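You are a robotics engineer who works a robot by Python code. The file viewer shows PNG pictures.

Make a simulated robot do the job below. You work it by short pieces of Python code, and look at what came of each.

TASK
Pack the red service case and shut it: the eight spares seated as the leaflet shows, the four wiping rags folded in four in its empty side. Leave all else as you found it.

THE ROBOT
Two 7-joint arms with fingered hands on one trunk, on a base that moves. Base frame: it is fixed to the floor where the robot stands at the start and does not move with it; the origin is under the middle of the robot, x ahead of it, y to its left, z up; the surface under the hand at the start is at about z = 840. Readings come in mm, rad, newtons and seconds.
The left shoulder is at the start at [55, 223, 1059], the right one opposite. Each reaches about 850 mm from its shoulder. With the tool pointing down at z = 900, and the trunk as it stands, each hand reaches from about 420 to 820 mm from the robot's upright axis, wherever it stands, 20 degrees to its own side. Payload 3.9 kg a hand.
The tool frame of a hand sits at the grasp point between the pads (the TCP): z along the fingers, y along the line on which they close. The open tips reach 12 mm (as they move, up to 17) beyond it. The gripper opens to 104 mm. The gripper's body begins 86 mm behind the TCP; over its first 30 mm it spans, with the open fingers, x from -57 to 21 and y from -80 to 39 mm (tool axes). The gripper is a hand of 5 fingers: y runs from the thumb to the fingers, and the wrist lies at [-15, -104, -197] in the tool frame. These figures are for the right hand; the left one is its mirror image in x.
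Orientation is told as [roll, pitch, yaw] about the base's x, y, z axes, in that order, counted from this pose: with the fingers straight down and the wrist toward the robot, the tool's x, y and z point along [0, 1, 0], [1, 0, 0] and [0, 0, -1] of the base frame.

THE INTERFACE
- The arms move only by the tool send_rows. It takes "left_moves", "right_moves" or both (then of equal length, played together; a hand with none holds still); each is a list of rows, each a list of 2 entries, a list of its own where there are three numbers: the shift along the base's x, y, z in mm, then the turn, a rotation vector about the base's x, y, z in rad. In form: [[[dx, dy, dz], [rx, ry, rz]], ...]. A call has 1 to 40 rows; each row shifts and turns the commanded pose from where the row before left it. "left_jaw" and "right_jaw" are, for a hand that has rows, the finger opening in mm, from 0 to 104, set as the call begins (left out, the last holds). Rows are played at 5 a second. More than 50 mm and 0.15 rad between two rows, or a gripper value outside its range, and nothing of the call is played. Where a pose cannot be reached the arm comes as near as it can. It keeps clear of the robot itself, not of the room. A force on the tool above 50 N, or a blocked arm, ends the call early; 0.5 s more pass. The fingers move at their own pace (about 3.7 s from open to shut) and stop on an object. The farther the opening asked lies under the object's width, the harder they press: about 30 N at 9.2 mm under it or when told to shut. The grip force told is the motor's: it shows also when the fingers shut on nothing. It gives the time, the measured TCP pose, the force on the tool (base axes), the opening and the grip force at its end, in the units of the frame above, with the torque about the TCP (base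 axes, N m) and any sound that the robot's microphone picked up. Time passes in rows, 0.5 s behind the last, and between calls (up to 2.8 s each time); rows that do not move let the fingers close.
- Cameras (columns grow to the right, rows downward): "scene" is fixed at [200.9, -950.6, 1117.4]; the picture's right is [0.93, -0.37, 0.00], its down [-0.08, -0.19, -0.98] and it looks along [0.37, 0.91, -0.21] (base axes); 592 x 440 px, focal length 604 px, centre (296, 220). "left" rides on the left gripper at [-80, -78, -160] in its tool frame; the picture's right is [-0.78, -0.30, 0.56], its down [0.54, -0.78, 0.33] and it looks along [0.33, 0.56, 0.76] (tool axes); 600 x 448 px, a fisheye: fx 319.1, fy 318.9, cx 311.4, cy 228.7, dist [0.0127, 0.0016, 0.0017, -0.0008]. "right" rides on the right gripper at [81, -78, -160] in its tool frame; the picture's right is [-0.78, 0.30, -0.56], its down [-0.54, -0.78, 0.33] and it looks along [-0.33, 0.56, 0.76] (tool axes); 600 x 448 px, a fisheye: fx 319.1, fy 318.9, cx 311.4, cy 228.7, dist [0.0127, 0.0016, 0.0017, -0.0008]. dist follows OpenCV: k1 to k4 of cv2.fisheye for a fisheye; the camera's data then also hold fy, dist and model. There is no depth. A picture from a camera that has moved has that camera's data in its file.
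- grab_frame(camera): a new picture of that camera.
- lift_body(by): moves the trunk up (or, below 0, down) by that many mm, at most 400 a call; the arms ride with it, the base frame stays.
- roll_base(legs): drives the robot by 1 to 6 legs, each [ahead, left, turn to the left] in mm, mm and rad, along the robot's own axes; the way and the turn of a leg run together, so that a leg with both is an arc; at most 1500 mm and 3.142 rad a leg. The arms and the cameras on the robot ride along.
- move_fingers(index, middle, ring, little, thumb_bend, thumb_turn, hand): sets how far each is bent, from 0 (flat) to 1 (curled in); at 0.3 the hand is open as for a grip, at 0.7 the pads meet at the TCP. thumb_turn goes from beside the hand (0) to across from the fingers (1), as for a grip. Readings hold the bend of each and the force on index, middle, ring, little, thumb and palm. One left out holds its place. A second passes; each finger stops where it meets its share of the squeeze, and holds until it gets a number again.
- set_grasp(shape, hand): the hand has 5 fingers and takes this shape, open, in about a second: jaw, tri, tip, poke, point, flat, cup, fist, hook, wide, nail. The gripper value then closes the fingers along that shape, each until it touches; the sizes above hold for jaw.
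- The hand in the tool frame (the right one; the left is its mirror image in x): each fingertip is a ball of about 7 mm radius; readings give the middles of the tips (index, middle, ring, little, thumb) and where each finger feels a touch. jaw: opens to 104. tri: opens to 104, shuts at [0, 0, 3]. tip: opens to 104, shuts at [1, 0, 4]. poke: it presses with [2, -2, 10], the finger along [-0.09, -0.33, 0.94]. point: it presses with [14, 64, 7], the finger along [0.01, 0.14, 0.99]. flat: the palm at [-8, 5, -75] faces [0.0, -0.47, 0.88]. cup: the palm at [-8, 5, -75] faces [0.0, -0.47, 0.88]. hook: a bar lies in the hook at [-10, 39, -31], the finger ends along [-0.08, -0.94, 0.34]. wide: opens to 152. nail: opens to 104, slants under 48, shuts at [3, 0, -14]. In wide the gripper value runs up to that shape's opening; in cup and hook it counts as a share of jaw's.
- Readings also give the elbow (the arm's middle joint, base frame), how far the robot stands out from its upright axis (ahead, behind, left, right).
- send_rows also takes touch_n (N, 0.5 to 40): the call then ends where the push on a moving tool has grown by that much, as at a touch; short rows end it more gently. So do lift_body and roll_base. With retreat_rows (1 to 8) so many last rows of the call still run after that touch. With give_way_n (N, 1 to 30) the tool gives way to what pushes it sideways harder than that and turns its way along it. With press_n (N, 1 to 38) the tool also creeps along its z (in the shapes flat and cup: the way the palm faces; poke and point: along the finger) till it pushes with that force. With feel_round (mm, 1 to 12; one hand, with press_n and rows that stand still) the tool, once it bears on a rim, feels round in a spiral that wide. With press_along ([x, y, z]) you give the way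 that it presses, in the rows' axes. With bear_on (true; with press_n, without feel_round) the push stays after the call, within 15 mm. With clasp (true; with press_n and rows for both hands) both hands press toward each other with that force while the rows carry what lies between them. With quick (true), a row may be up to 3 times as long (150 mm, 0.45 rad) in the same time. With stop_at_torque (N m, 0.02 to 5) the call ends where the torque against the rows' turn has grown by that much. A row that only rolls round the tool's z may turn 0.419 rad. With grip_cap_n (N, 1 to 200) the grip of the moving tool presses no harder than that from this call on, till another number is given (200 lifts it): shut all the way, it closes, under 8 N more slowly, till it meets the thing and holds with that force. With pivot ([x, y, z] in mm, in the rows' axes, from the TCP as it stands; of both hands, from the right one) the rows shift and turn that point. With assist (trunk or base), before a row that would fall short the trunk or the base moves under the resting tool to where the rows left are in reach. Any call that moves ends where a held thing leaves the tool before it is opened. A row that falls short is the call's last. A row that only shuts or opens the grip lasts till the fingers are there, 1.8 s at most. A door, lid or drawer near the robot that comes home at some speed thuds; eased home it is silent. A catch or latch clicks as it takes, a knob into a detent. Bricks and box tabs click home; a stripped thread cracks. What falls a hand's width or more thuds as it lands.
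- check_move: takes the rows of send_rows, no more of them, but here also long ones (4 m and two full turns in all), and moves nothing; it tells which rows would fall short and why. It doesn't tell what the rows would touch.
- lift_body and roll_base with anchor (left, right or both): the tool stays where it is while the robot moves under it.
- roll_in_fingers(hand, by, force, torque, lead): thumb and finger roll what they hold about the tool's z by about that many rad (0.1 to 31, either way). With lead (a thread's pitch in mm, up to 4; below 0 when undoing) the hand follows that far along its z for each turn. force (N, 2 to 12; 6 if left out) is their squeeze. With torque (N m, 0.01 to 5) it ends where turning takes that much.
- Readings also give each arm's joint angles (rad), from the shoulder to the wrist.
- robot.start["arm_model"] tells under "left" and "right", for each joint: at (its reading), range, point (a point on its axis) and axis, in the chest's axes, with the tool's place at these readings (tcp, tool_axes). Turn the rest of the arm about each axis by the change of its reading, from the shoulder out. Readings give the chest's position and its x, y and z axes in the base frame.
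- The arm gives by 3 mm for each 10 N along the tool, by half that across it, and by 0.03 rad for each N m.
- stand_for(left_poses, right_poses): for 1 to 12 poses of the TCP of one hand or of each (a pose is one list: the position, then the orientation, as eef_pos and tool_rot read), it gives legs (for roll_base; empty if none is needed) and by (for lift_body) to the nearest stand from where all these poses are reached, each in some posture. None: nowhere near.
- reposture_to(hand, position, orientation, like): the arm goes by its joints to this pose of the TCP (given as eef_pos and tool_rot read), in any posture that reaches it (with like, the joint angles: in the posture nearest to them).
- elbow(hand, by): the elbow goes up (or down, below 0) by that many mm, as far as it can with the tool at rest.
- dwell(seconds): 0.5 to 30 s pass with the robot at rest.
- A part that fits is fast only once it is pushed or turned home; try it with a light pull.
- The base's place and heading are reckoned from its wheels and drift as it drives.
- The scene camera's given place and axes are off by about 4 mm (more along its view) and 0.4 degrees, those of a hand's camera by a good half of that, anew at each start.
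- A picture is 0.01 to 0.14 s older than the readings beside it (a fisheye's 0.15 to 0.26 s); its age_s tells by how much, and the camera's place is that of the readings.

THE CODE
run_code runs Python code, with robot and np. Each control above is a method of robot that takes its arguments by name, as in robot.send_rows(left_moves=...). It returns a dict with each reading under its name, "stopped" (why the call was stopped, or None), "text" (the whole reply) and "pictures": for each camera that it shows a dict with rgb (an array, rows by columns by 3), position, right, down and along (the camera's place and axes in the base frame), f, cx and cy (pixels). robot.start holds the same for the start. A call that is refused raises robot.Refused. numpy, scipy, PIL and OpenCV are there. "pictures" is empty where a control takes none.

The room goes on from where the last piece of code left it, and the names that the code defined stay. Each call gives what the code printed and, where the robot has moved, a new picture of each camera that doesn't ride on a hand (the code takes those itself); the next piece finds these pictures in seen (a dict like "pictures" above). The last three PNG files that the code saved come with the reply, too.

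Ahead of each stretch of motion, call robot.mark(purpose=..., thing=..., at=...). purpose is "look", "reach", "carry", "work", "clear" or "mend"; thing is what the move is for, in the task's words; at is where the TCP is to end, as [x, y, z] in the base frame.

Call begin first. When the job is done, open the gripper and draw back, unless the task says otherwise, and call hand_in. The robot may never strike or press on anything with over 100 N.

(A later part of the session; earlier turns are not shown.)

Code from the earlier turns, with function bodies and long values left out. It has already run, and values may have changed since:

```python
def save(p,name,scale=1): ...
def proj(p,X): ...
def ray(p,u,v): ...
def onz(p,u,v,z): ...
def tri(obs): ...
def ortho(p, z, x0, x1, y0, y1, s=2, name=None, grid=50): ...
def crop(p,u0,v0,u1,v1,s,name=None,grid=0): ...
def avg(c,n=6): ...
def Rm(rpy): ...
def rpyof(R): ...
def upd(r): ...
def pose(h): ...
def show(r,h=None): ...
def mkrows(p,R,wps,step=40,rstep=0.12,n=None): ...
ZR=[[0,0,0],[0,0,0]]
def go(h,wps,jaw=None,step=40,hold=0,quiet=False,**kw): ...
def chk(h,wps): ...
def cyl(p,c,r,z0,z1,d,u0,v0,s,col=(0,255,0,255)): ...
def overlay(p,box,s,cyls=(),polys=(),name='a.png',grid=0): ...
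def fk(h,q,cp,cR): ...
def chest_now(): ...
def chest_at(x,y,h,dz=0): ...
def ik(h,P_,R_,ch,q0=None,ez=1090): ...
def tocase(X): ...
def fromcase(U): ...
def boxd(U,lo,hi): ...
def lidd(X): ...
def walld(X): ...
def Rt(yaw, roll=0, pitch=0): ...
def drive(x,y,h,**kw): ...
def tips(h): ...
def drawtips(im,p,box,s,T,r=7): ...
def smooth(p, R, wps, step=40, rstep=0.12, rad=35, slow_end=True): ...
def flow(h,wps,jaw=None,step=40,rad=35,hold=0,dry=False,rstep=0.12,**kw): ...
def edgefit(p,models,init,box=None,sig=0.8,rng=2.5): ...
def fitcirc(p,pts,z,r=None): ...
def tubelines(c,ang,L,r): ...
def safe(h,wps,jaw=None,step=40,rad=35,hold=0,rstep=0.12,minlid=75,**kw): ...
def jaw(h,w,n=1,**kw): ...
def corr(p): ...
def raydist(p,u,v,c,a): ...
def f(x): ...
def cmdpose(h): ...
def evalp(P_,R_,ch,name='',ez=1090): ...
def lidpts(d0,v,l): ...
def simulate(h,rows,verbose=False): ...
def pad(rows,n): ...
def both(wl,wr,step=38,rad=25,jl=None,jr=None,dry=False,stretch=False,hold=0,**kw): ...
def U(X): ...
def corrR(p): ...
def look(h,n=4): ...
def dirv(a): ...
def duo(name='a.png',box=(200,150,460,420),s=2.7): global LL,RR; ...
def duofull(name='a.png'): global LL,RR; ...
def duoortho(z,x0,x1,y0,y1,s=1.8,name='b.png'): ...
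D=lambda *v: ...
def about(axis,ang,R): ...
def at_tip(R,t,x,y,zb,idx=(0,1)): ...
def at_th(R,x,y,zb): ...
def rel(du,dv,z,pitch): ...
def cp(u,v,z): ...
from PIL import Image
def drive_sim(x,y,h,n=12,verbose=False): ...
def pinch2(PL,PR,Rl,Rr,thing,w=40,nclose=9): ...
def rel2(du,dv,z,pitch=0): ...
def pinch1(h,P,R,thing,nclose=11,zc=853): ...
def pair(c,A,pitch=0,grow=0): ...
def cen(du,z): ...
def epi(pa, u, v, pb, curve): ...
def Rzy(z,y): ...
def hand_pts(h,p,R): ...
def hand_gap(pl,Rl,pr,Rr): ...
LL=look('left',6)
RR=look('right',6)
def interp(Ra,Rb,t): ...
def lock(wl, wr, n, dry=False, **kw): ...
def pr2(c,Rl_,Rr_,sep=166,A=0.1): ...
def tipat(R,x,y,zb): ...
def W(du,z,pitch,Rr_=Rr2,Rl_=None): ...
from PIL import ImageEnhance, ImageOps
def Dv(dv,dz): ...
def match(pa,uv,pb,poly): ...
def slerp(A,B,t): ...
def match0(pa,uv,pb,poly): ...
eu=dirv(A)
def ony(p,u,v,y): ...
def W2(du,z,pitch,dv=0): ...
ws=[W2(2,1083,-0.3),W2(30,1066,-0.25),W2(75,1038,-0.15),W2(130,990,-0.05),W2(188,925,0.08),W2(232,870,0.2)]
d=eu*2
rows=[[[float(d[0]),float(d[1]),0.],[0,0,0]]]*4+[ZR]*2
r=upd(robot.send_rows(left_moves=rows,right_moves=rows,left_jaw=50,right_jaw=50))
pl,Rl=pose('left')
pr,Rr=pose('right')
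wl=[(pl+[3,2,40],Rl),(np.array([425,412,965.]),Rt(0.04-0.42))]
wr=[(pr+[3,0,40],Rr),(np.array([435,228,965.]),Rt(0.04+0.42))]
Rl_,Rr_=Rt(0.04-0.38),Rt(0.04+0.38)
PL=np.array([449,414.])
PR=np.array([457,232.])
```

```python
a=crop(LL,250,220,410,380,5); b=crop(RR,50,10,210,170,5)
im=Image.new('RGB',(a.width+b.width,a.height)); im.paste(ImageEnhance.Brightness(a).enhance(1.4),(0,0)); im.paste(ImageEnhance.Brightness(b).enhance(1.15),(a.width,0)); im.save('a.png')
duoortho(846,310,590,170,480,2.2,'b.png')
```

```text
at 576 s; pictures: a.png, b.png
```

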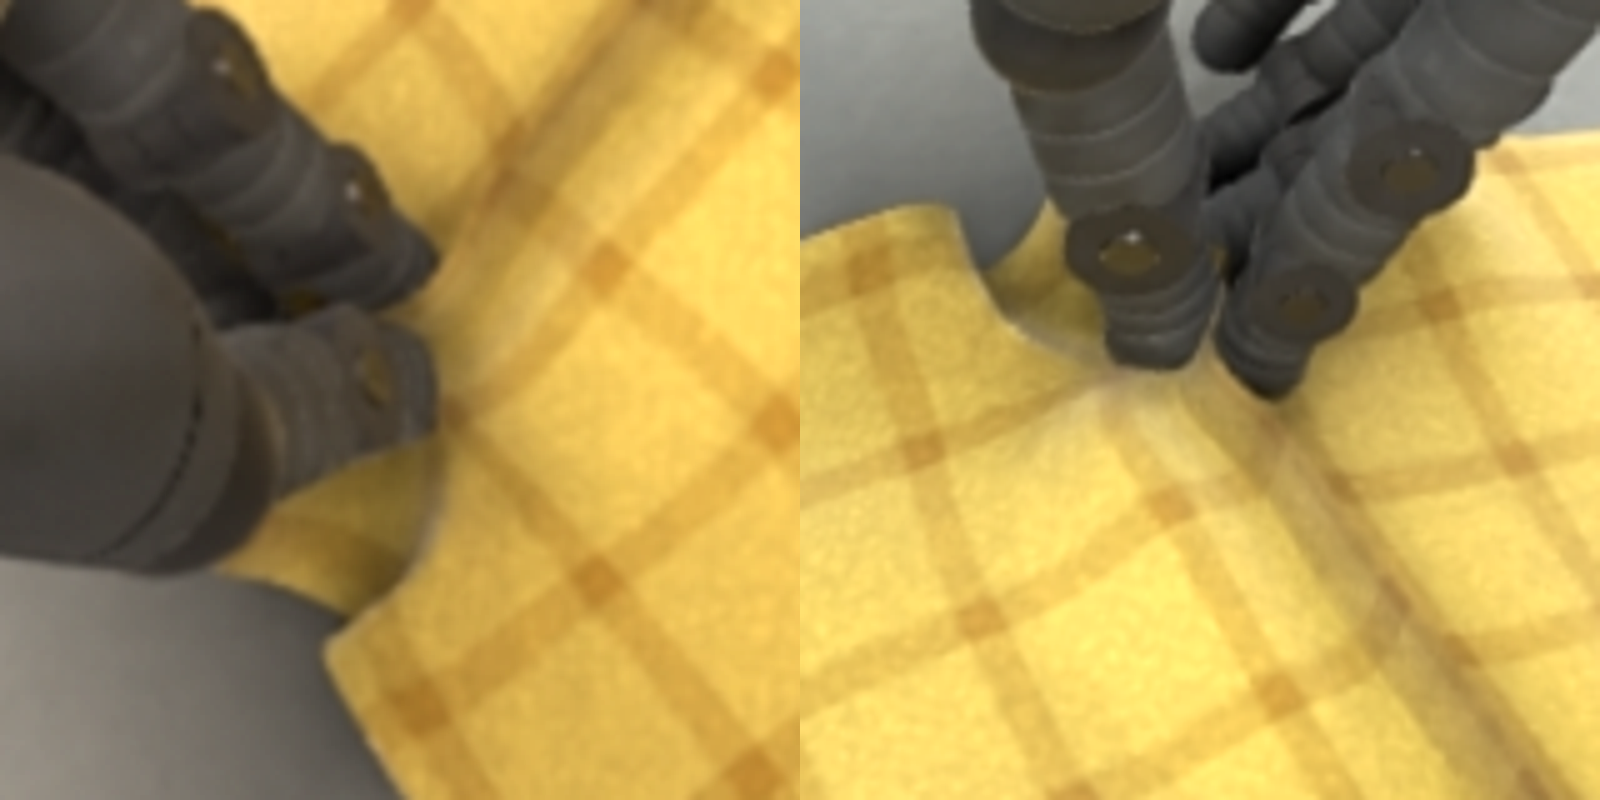

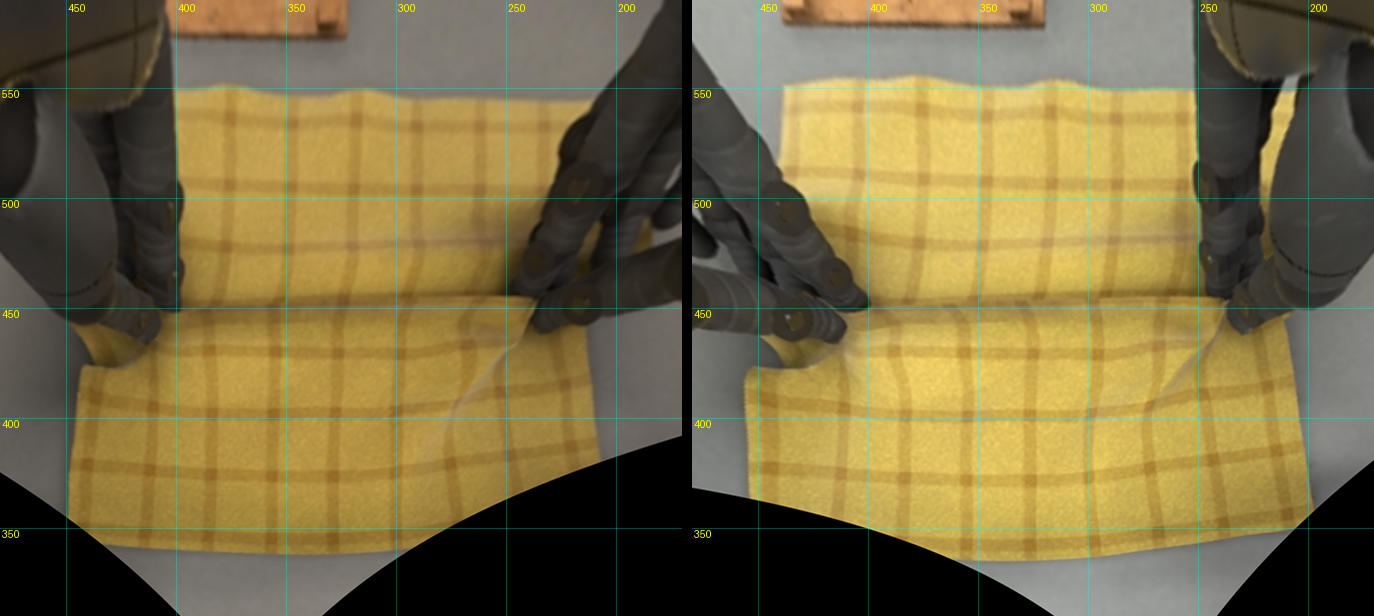

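```python
robot.mark(purpose='work',thing='yellow wiping rag (first fold: lift)',at=[340.,400.,1005.])
rows=[D(0,0,8),D(-2,0,11),D(-4,0,13),D(-6,0,14),ZR]
r=upd(robot.send_rows(left_moves=rows,right_moves=rows)); show(r)
duofull('a.png')
```

```text
t 577.1 stopped: None
left pos [436.6 413.2 896.4] rot [-0.003 -0.002 -0.342] F [0.5, -2.7, -0.8] w 0.0 gf 24.9 ff [0.0, 0.1, 0.1, 0.1, 0.1, 0.0]
   q [1.148, 0.71, -0.901, 1.733, 1.002, -1.312, 0.347] elb [110.0, 632.0, 997.0]
right pos [444.  232.8 898.1] rot [-0.002  0.002  0.421] F [0.0, 1.4, -0.8] w 0.0 gf 24.8 ff [0.1, 0.0, 0.0, 0.0, 0.0, 0.0]
   q [1.489, 0.422, -1.398, 1.705, 0.888, -1.326, 1.002] elb [279.0, -116.0, 1064.0]
  >> left joints allow a turn about the tool's z of: [2.094, -3.142]
  >> right joints allow a turn about the tool's z of: [2.269, -2.269]
at 577 s; pictures: scene, a.png
```

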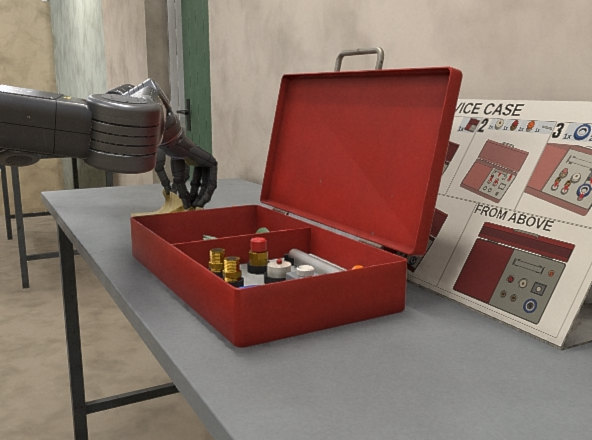

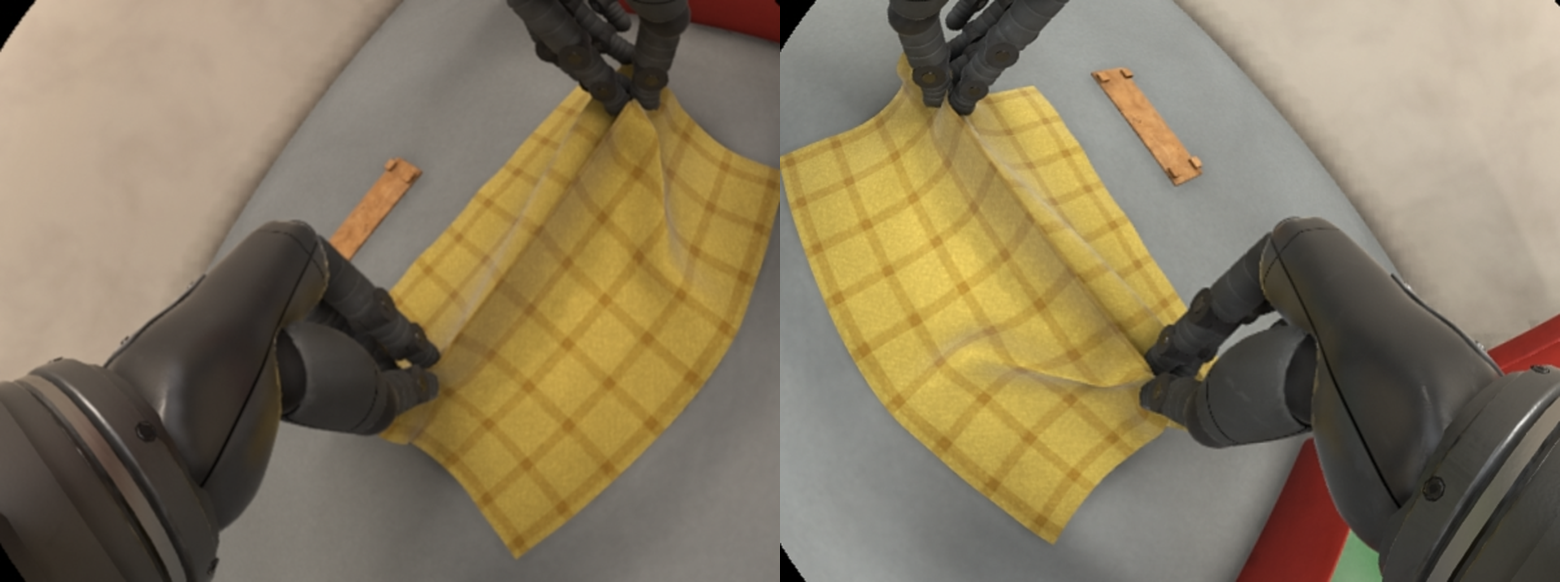

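```python
pl,Rl=pose('left'); pr,Rr=pose('right'); c=(pl+pr)/2; hs=(pl-pr)/2; hs[2]=0; A0=np.arctan2(hs[1],hs[0])-np.pi/2
print(A0,2*np.linalg.norm(hs))
ws=[pair((c[0]-15,c[1]-5,955),A0,0,-2),pair((c[0]-45,c[1]-15,1000),A0+0.03,-0.05,-3),pair((c[0]-100,c[1]-28,1008),A0+0.06,-0.1,-3)]
lock([w[0] for w in ws],[w[1] for w in ws],[3,3,4],hold=3)
```

```text
0.04161267981319039 181.00669435134162
t 579.8 stopped: None
left pos [ 331.8  383.6 1008.1] rot [ 0.03  -0.084 -0.288] F [0.1, -0.7, -0.5] w 0.0 gf 25.1 ff [0.0, 0.1, 0.0, 0.0, 0.0, 0.1]
   q [1.281, 0.81, -0.801, 2.203, 1.075, -1.613, 0.712] elb [100.0, 657.0, 1040.0]
right pos [ 350.3  206.8 1007.5] rot [-0.04  -0.089  0.483] F [0.3, -0.3, -0.9] w 0.0 gf 25.0 ff [0.0, 0.0, 0.0, 0.1, 0.1, 0.0]
   q [1.665, 0.527, -1.29, 2.117, 1.018, -1.571, 1.154] elb [273.0, -149.0, 1122.0]
  >> left joints allow a turn about the tool's z of: [3.665, -2.618]
  >> right joints allow a turn about the tool's z of: [2.443, -3.84]
at 580 s; pictures: scene
```

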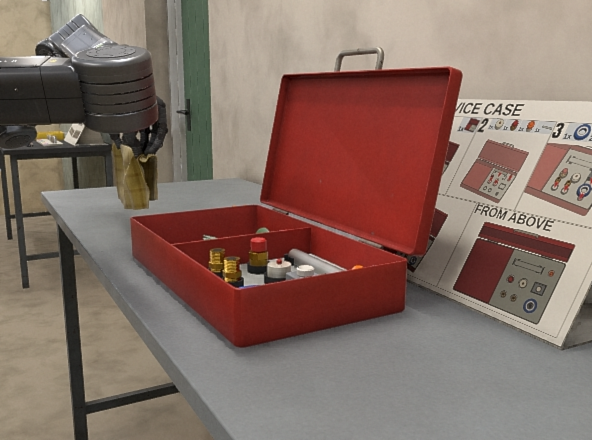

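```python
S=avg('scene',3); duofull('a.png')
crop(S,80,100,220,240,6,'b.png',grid=20)
```

```text
at 581 s; pictures: a.png, b.png
```

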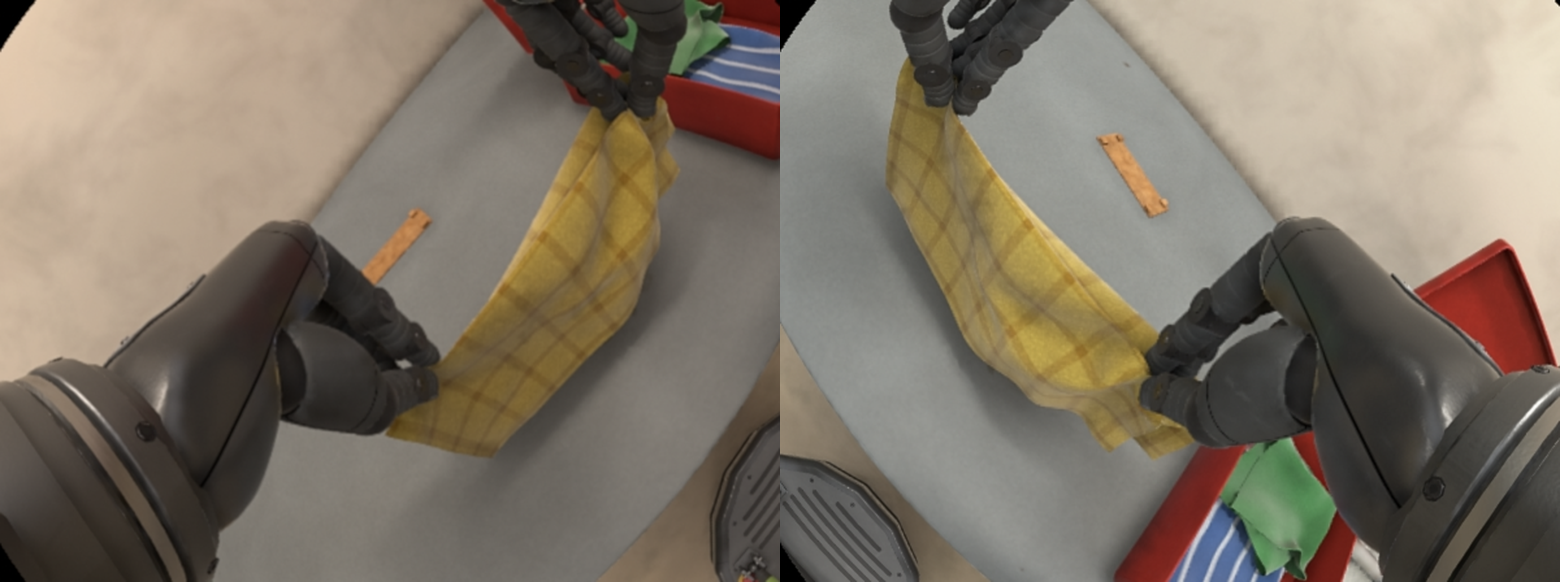

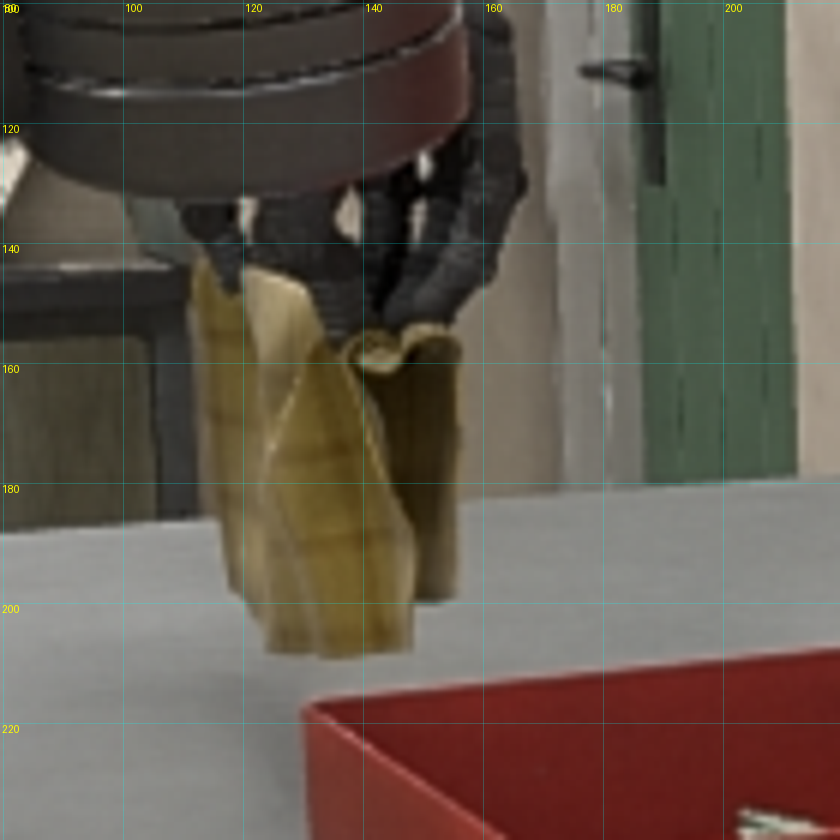

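```python
pl,Rl=pose('left'); pr,Rr=pose('right'); c=(pl+pr)/2; hs=(pl-pr)/2; hs[2]=0; A0=np.arctan2(hs[1],hs[0])-np.pi/2
eu=dirv(A0); ev=dirv(A0+np.pi/2)
def W3(du,z,pitch,grow=0): return pair(np.r_[(c+eu*du)[:2],z],A0,pitch,grow)
ws=[W3(12,985,0.1),W3(48,962,0.25),W3(100,940,0.45,1)]
for k in (1,2,3): lock([w[0] for w in ws[:k]],[w[1] for w in ws[:k]],[3,3,4][:k],dry=True)
print(hand_gap(*ws[-1][0],*ws[-1][1]))
```

```text
3 ok
sim gaps: arm-lid 437 cam-lid 399 hand-lid 304 wall 410; end elbow [ 108.  651. 1032.] [ 1.27  0.77 -0.84  2.09  1.1  -1.61  0.67]
sim gaps: arm-lid 291 cam-lid 355 hand-lid 191 wall 412; end elbow [ 273. -147. 1109.] [ 1.62  0.53 -1.3   2.02  1.07 -1.52  1.09]
6 ok
sim gaps: arm-lid 393 cam-lid 349 hand-lid 282 wall 368; end elbow [ 131.  630. 1029.] [ 1.29  0.68 -0.88  1.84  1.16 -1.62  0.55]
sim gaps: arm-lid 229 cam-lid 300 hand-lid 143 wall 371; end elbow [ 277. -133. 1098.] [ 1.59  0.48 -1.3   1.78  1.18 -1.47  0.92]
10 ok
sim gaps: arm-lid 345 cam-lid 288 hand-lid 263 wall 310; end elbow [ 169.  588. 1039.] [ 1.36  0.52 -0.92  1.41  1.22 -1.66  0.36]
sim gaps: arm-lid 137 cam-lid 226 hand-lid 88 wall 313; end elbow [ 287.  -91. 1092.] [ 1.57  0.35 -1.28  1.36  1.34 -1.47  0.66]
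35.39379479613052
at 581 s; pictures: scene
```

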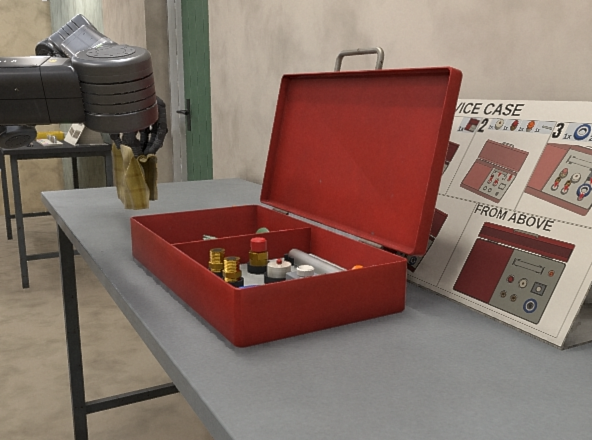

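```python
robot.mark(purpose='work',thing='yellow wiping rag (first fold: lay down)',at=W3(170,870,0.3)[0][0].tolist())
lock([w[0] for w in ws],[w[1] for w in ws],[3,3,4],hold=1)
S=avg('scene',3); duofull('a.png')
crop(S,100,120,240,240,6,'b.png',grid=20)
```

```text
t 584.4 stopped: None
left pos [431.2 395.5 939.5] rot [-0.145  0.321 -0.309] F [0.6, -1.0, -1.3] w 0.0 gf 25.2 ff [0.0, 0.1, 0.0, 0.1, 0.0, 0.1]
   q [1.351, 0.529, -0.913, 1.429, 1.22, -1.653, 0.365] elb [165.0, 589.0, 1038.0]
right pos [449.4 216.8 939.6] rot [0.129 0.319 0.503] F [-0.1, 0.7, -0.6] w 0.0 gf 25.7 ff [0.0, 0.0, 0.0, 0.1, 0.0, 0.0]
   q [1.562, 0.354, -1.274, 1.377, 1.319, -1.477, 0.67] elb [286.0, -94.0, 1090.0]
  >> left joints allow a turn about the tool's z of: [1.396, -2.094]
  >> right joints allow a turn about the tool's z of: [1.745, -1.396]
at 585 s; pictures: scene, a.png, b.png
```

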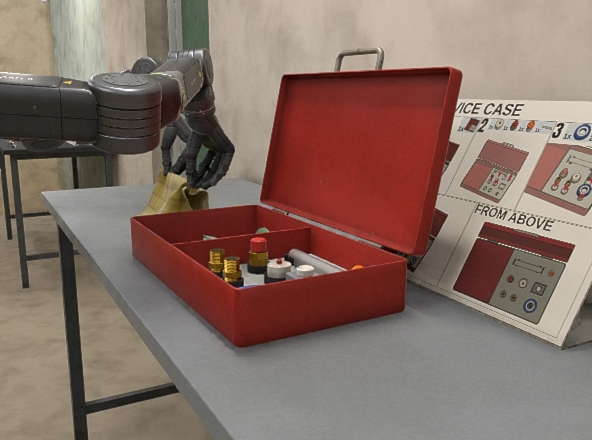

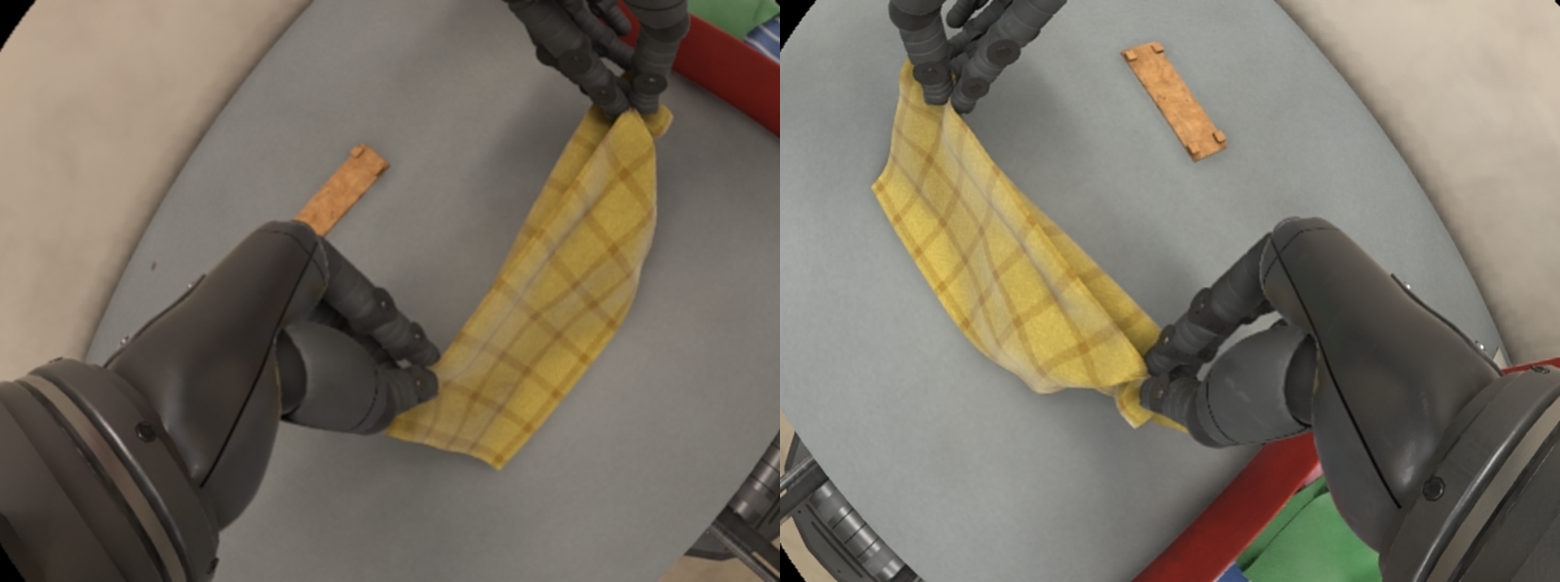

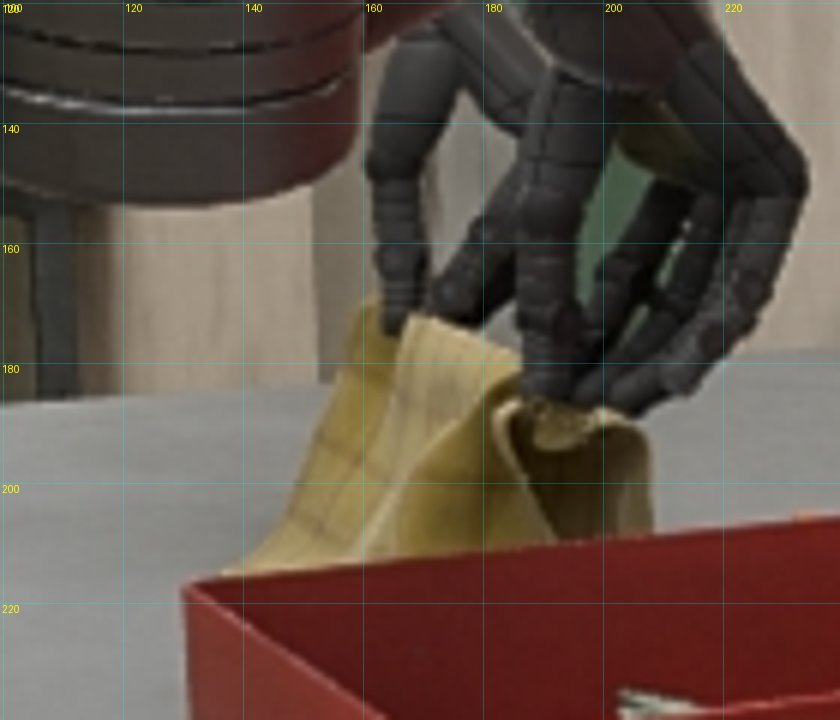

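```python
ws=[W3(145,905,0.42,2),W3(180,870,0.3,2)]
lock([w[0] for w in ws],[w[1] for w in ws],[4,4],dry=True)
lock([w[0] for w in ws],[w[1] for w in ws],[4,4],hold=1)
duofull('a.png'); duoortho(846,340,580,150,480,1.9,'b.png')
```

```text
8 ok
sim gaps: arm-lid 323 cam-lid 253 hand-lid 257 wall 234; end elbow [ 181.  559. 1018.] [ 1.31  0.42 -0.97  1.14  1.08 -1.36  0.17]
sim gaps: arm-lid 80 cam-lid 179 hand-lid 62 wall 237; end elbow [ 288.  -61. 1061.] [ 1.48  0.26 -1.33  1.09  1.18 -1.22  0.49]
t 586.8 stopped: None
left pos [510.8 402.8 869.7] rot [-0.086  0.197 -0.295] F [0.2, -1.5, -0.9] w 0.0 gf 25.0 ff [0.0, 0.0, 0.0, 0.1, 0.1, 0.0]
   q [1.302, 0.417, -0.955, 1.141, 1.073, -1.368, 0.166] elb [180.0, 557.0, 1017.0]
right pos [528.4 224.2 869.4] rot [0.071 0.199 0.49 ] F [0.3, 0.5, -0.9] w 0.0 gf 25.3 ff [0.0, 0.0, 0.0, 0.0, 0.0, 0.0]
   q [1.489, 0.257, -1.34, 1.087, 1.192, -1.223, 0.489] elb [287.0, -63.0, 1063.0]
  >> left joints allow a turn about the tool's z of: [0.873, -1.745]
  >> right joints allow a turn about the tool's z of: [1.396, -0.873]
at 587 s; pictures: scene, a.png, b.png
```

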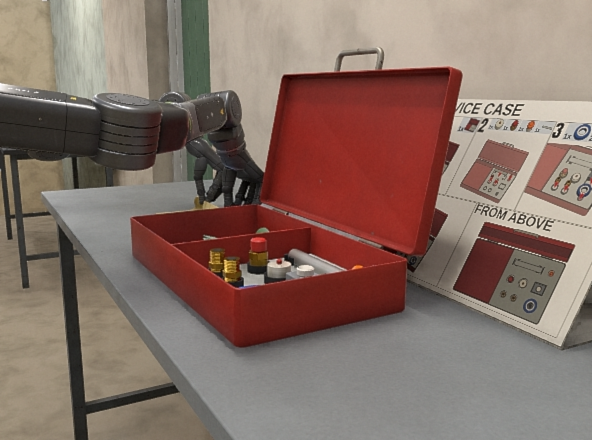

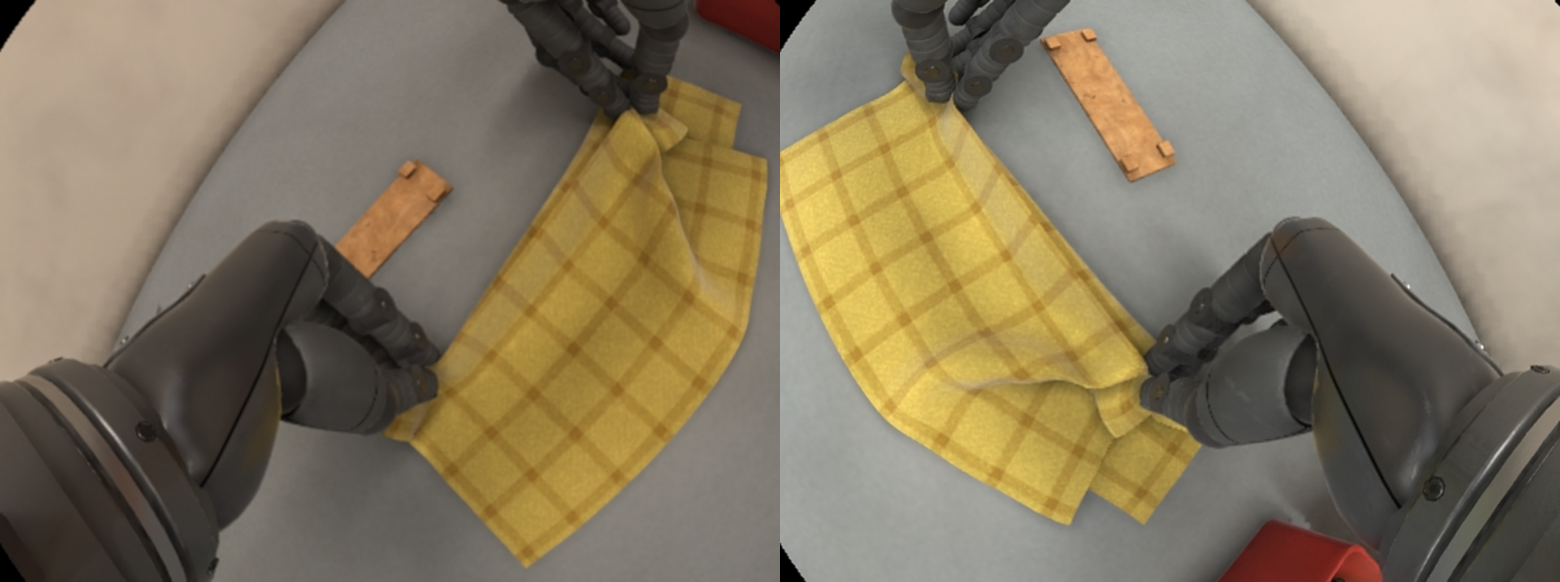

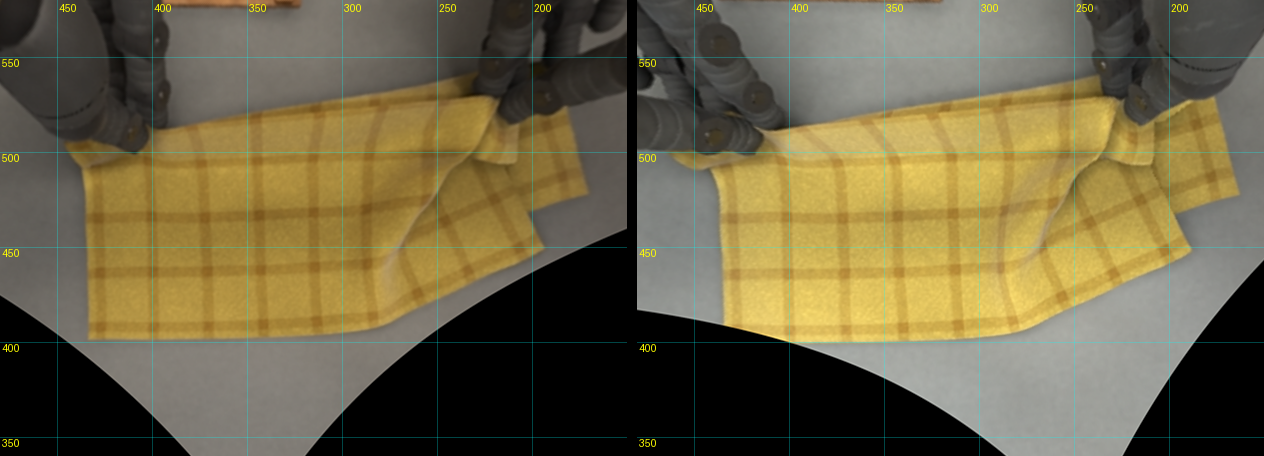

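```python
pl,Rl=pose('left'); pr,Rr=pose('right')
def tilt(PL,az,el,rl,rr,L=176,tl=-0.3,tr=0.2,pit=0):
    n=az+np.pi/2
    d=np.r_[dirv(az)[:2]*np.cos(el),-np.sin(el)]*L
    ax=dirv(n); e=dirv(n+np.pi/2)
    RL=about(ax,rl,about(e,pit,Rt(n+tl))); RR_=about(ax,rr,about(e,pit,Rt(n+tr)))
    return (np.array(PL,float),RL),(np.array(PL,float)+d,RR_)
for az,el,rl,rr in((-1.8,1.1,0.8,1.1),(-1.9,1.15,0.85,1.15),(-1.7,1.1,0.75,1.1)):
    ws=[tilt((470,405,960),-1.5,0.05,0.03,0.05,tl=-0.38,tr=0.38),tilt((465,402,1060),-1.55,0.3,0.2,0.3,tl=-0.36,tr=0.34),tilt((475,400,1150),(az-1.55)/2,0.7,0.5,0.7,tl=-0.33,tr=0.28),tilt((480,400,1215),az,el,rl,rr)]
    print(az,el,[round(hand_gap(*a,*b)) for a,b in ws],ws[-1][1][0].round())
    lock([w[0] for w in ws],[w[1] for w in ws],[4,4,5,5],dry=True)
```

```text
-1.8 1.1 [35, 43, 51, 58] [ 462.  322. 1058.]
18 ok
sim gaps: arm-lid 330 cam-lid 264 hand-lid 249 wall 246; end elbow [ 199.  511. 1222.] [ 1.98  0.26 -1.16  1.24  0.9  -1.83 -0.18]
sim gaps: arm-lid 101 cam-lid 195 hand-lid 66 wall 250; end elbow [ 256. -104.  979.] [ 1.18  0.37 -0.96  1.87  0.38 -1.02  1.87]
-1.9 1.15 [35, 43, 51, 58] [ 457.  332. 1054.]
18 ok
sim gaps: arm-lid 330 cam-lid 264 hand-lid 249 wall 246; end elbow [ 197.  522. 1217.] [ 1.97  0.3  -1.15  1.31  0.9  -1.79 -0.25]
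sim gaps: arm-lid 101 cam-lid 195 hand-lid 66 wall 250; end elbow [254. -86. 966.] [ 1.14  0.31 -1.    1.9   0.18 -1.11  2.01]
-1.7 1.1 [35, 43, 51, 66] [ 470.  321. 1058.]
18 ok
sim gaps: arm-lid 330 cam-lid 264 hand-lid 250 wall 246; end elbow [ 202.  500. 1226.] [ 1.99  0.23 -1.16  1.16  0.89 -1.86 -0.11]
sim gaps: arm-lid 101 cam-lid 195 hand-lid 66 wall 250; end elbow [ 256. -113.  982.] [ 1.18  0.4  -0.94  1.81  0.54 -0.89  1.72]
at 587 s; pictures: scene
```

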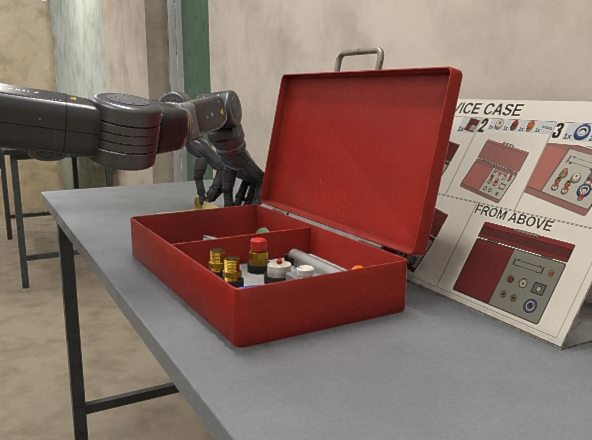

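```python
ws=[tilt((480,404,950),-1.5,0.05,0.03,0.05,tl=-0.38,tr=0.38,pit=0.1),tilt((465,402,1060),-1.58,0.3,0.2,0.3,tl=-0.38,tr=0.34),tilt((475,400,1150),-1.7,0.7,0.5,0.7,tl=-0.4,tr=0.28,pit=-0.05),tilt((480,400,1220),-1.85,1.12,0.8,1.1,tl=-0.42,pit=-0.1)]
print([round(hand_gap(*a,*b)) for a,b in ws])
lock([w[0] for w in ws],[w[1] for w in ws],[4,4,5,5],dry=True)
robot.mark(purpose='mend',thing='yellow wiping rag (pleat at the right pinch)',at=ws[-1][1][0].tolist())
lock([w[0] for w in ws],[w[1] for w in ws],[4,4,5,5],hold=2)
S=avg('scene',3); duofull('a.png')
crop(S,100,0,320,230,4.2,'b.png',grid=20)
```

```text
[36, 45, 57, 67]
18 ok
sim gaps: arm-lid 326 cam-lid 260 hand-lid 249 wall 243; end elbow [ 194.  530. 1215.] [ 1.96  0.32 -1.1   1.3   0.97 -1.76 -0.34]
sim gaps: arm-lid 94 cam-lid 190 hand-lid 65 wall 247; end elbow [261. -86. 980.] [ 1.19  0.32 -1.03  1.91  0.18 -1.18  2.01]
t 590.9 stopped: None
left pos [ 480.   400.  1219.7] rot [ 0.778  0.229 -0.646] F [0.1, -0.8, -0.6] w 0.0 gf 24.8 ff [0.0, 0.0, 0.1, 0.0, 0.0, 0.0]
   q [1.963, 0.332, -1.101, 1.311, 0.976, -1.759, -0.34] elb [192.0, 530.0, 1216.0]
right pos [ 458.6  326.9 1061.7] rot [ 1.094 -0.223 -0.281] F [0.6, -1.0, -1.2] w 0.0 gf 25.0 ff [0.0, 0.1, 0.1, 0.0, 0.0, 0.1]
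   q [1.225, 0.323, -1.063, 1.911, 0.173, -1.189, 2.053] elb [263.0, -89.0, 988.0]
  >> left joints allow a turn about the tool's z of: [1.047, -2.443]
  >> right joints allow a turn about the tool's z of: [1.745, -6.283]
at 592 s; pictures: scene, a.png, b.png
```

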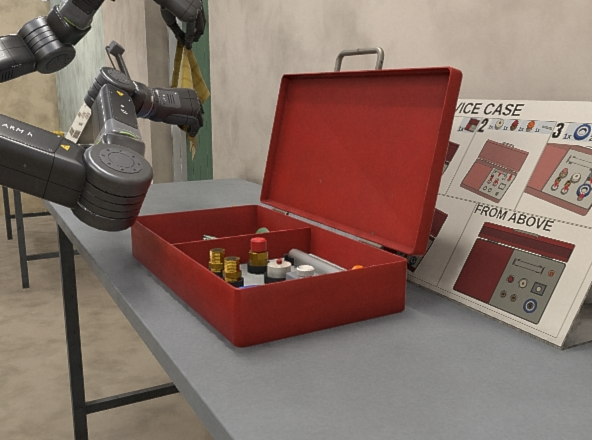

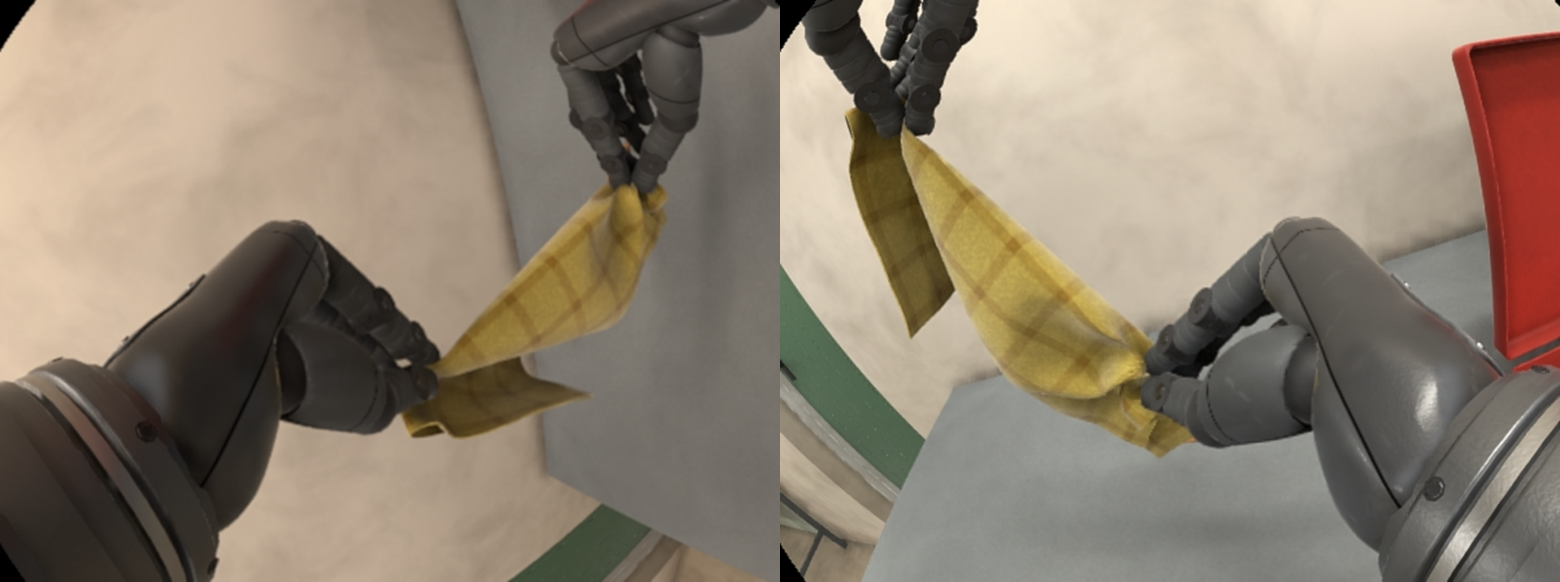

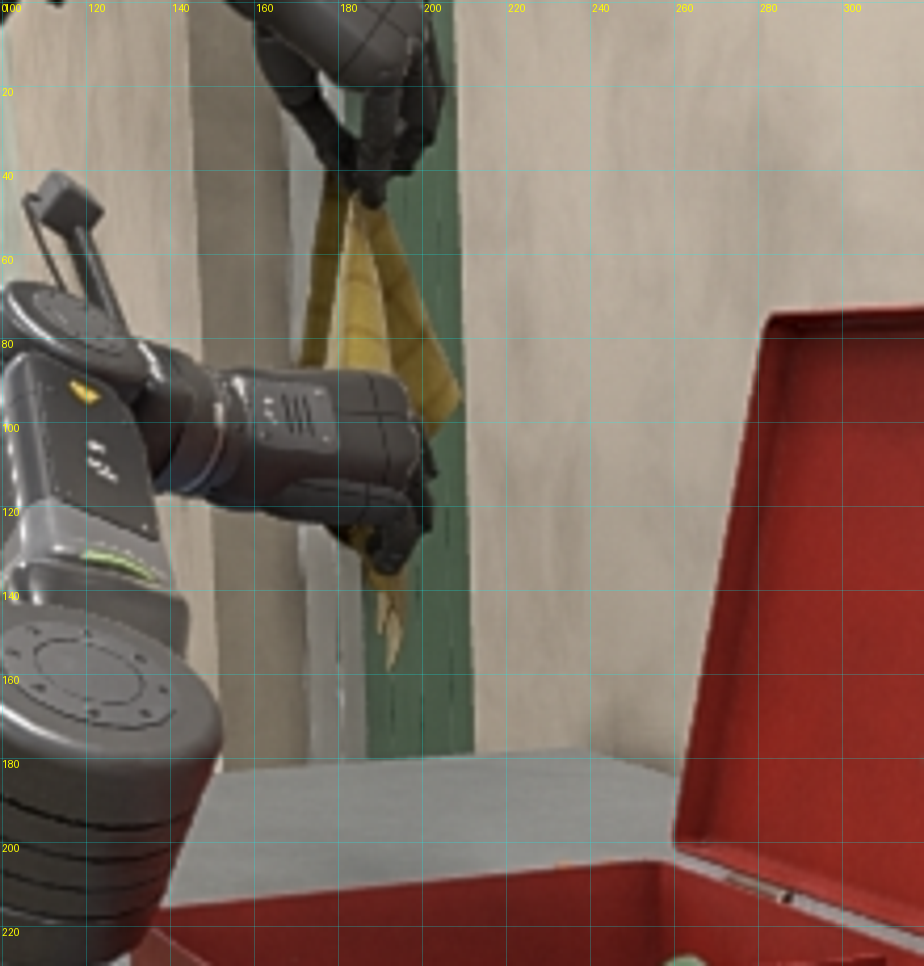

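```python
p,R=pose('right'); b=-R[:,2]*6
rows=[ZR]*2+[[b.tolist(),[0,0,0]]]*5+[ZR]*2
r=upd(robot.send_rows(right_moves=rows,right_jaw=60)); show(r,'right')
```

```text
t 594.5 stopped: None
right pos [ 448.2  301.9 1074.7] rot [ 1.093 -0.225 -0.281] F [0.9, -1.1, -1.2] w 59.5 gf 0.1 ff [0.0, 0.0, 0.0, 0.0, 0.1, 0.0]
   q [1.225, 0.387, -1.025, 2.0, 0.223, -1.225, 2.032] elb [260.0, -110.0, 992.0]
  >> right joints allow a turn about the tool's z of: [1.745, -6.283]
at 595 s; pictures: scene
```

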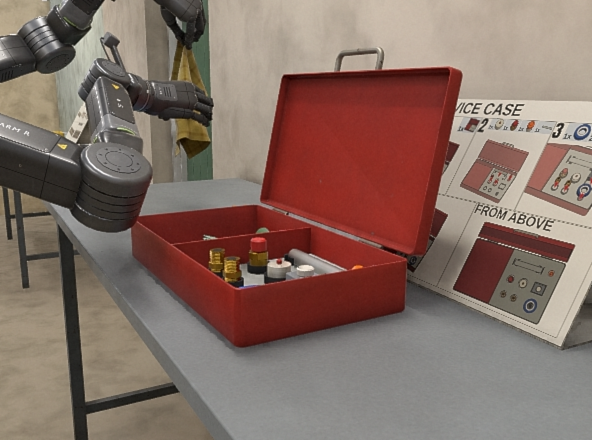

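```python
S=avg('scene',3); duofull('a.png')
crop(S,100,0,320,230,4.2,'b.png',grid=20)
```

```text
at 597 s; pictures: a.png, b.png
```

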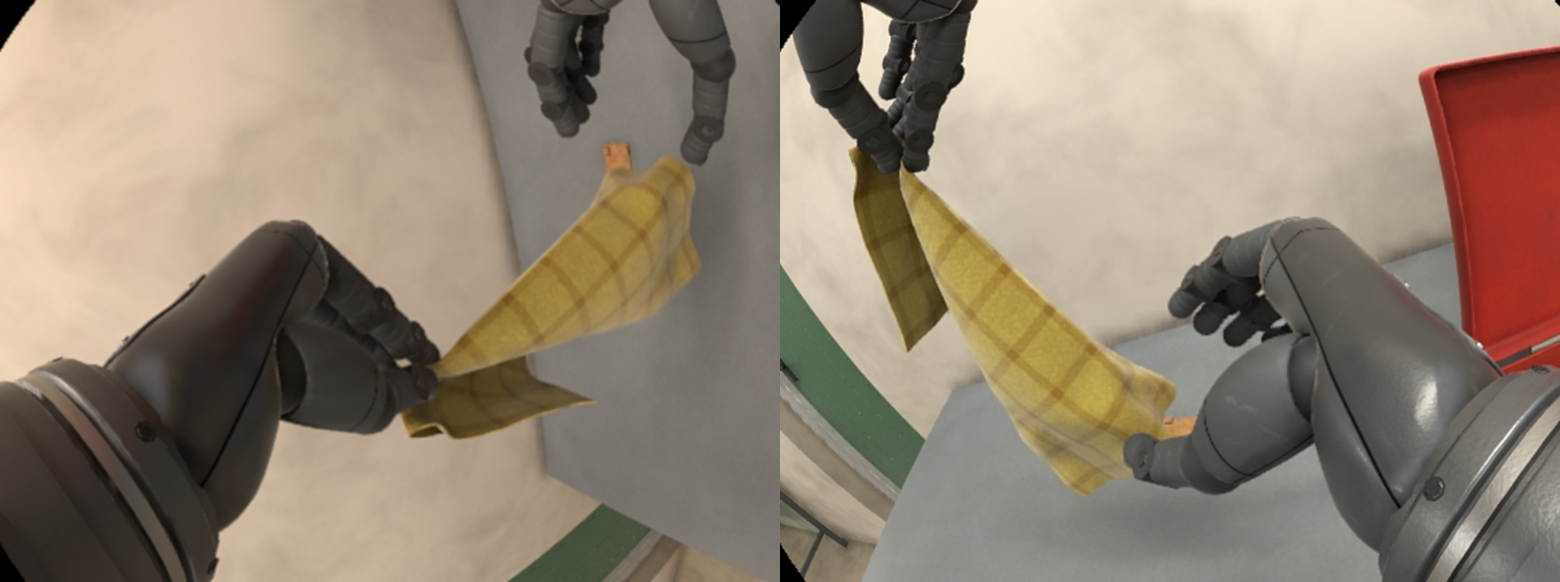

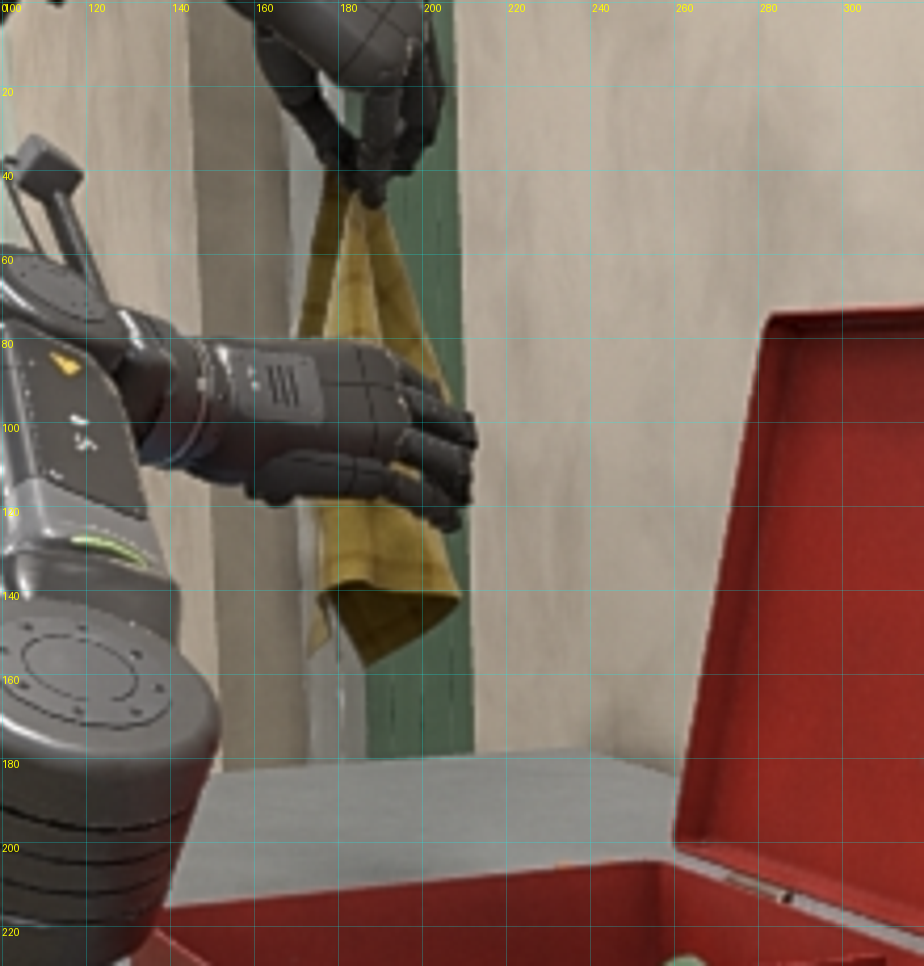

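```python
duofull('c.png')
a=crop(LL,330,100,560,330,3.6,grid=20); b=crop(RR,80,120,340,390,3.07,grid=20)
im=Image.new('RGB',(a.width+b.width,830)); im.paste(ImageEnhance.Contrast(ImageEnhance.Brightness(a).enhance(1.3)).enhance(1.6),(0,0)); im.paste(ImageEnhance.Contrast(b).enhance(1.8),(a.width,0)); im.save('a.png')
a=crop(LL,430,105,550,255,6.2,grid=10); b=crop(RR,180,255,320,390,6.2,grid=10)
im=Image.new('RGB',(a.width+b.width,930)); im.paste(ImageEnhance.Contrast(ImageEnhance.Brightness(a).enhance(1.3)).enhance(1.9),(0,0)); im.paste(ImageEnhance.Contrast(b).enhance(2.0),(a.width,0)); im.save('b.png')
print(LL['position'],RR['position'])
```

```text
[ 327.35605  303.64938 1293.9794 ] [ 315.90831  229.77565 1197.14965]
at 597 s; pictures: c.png, a.png, b.png
```

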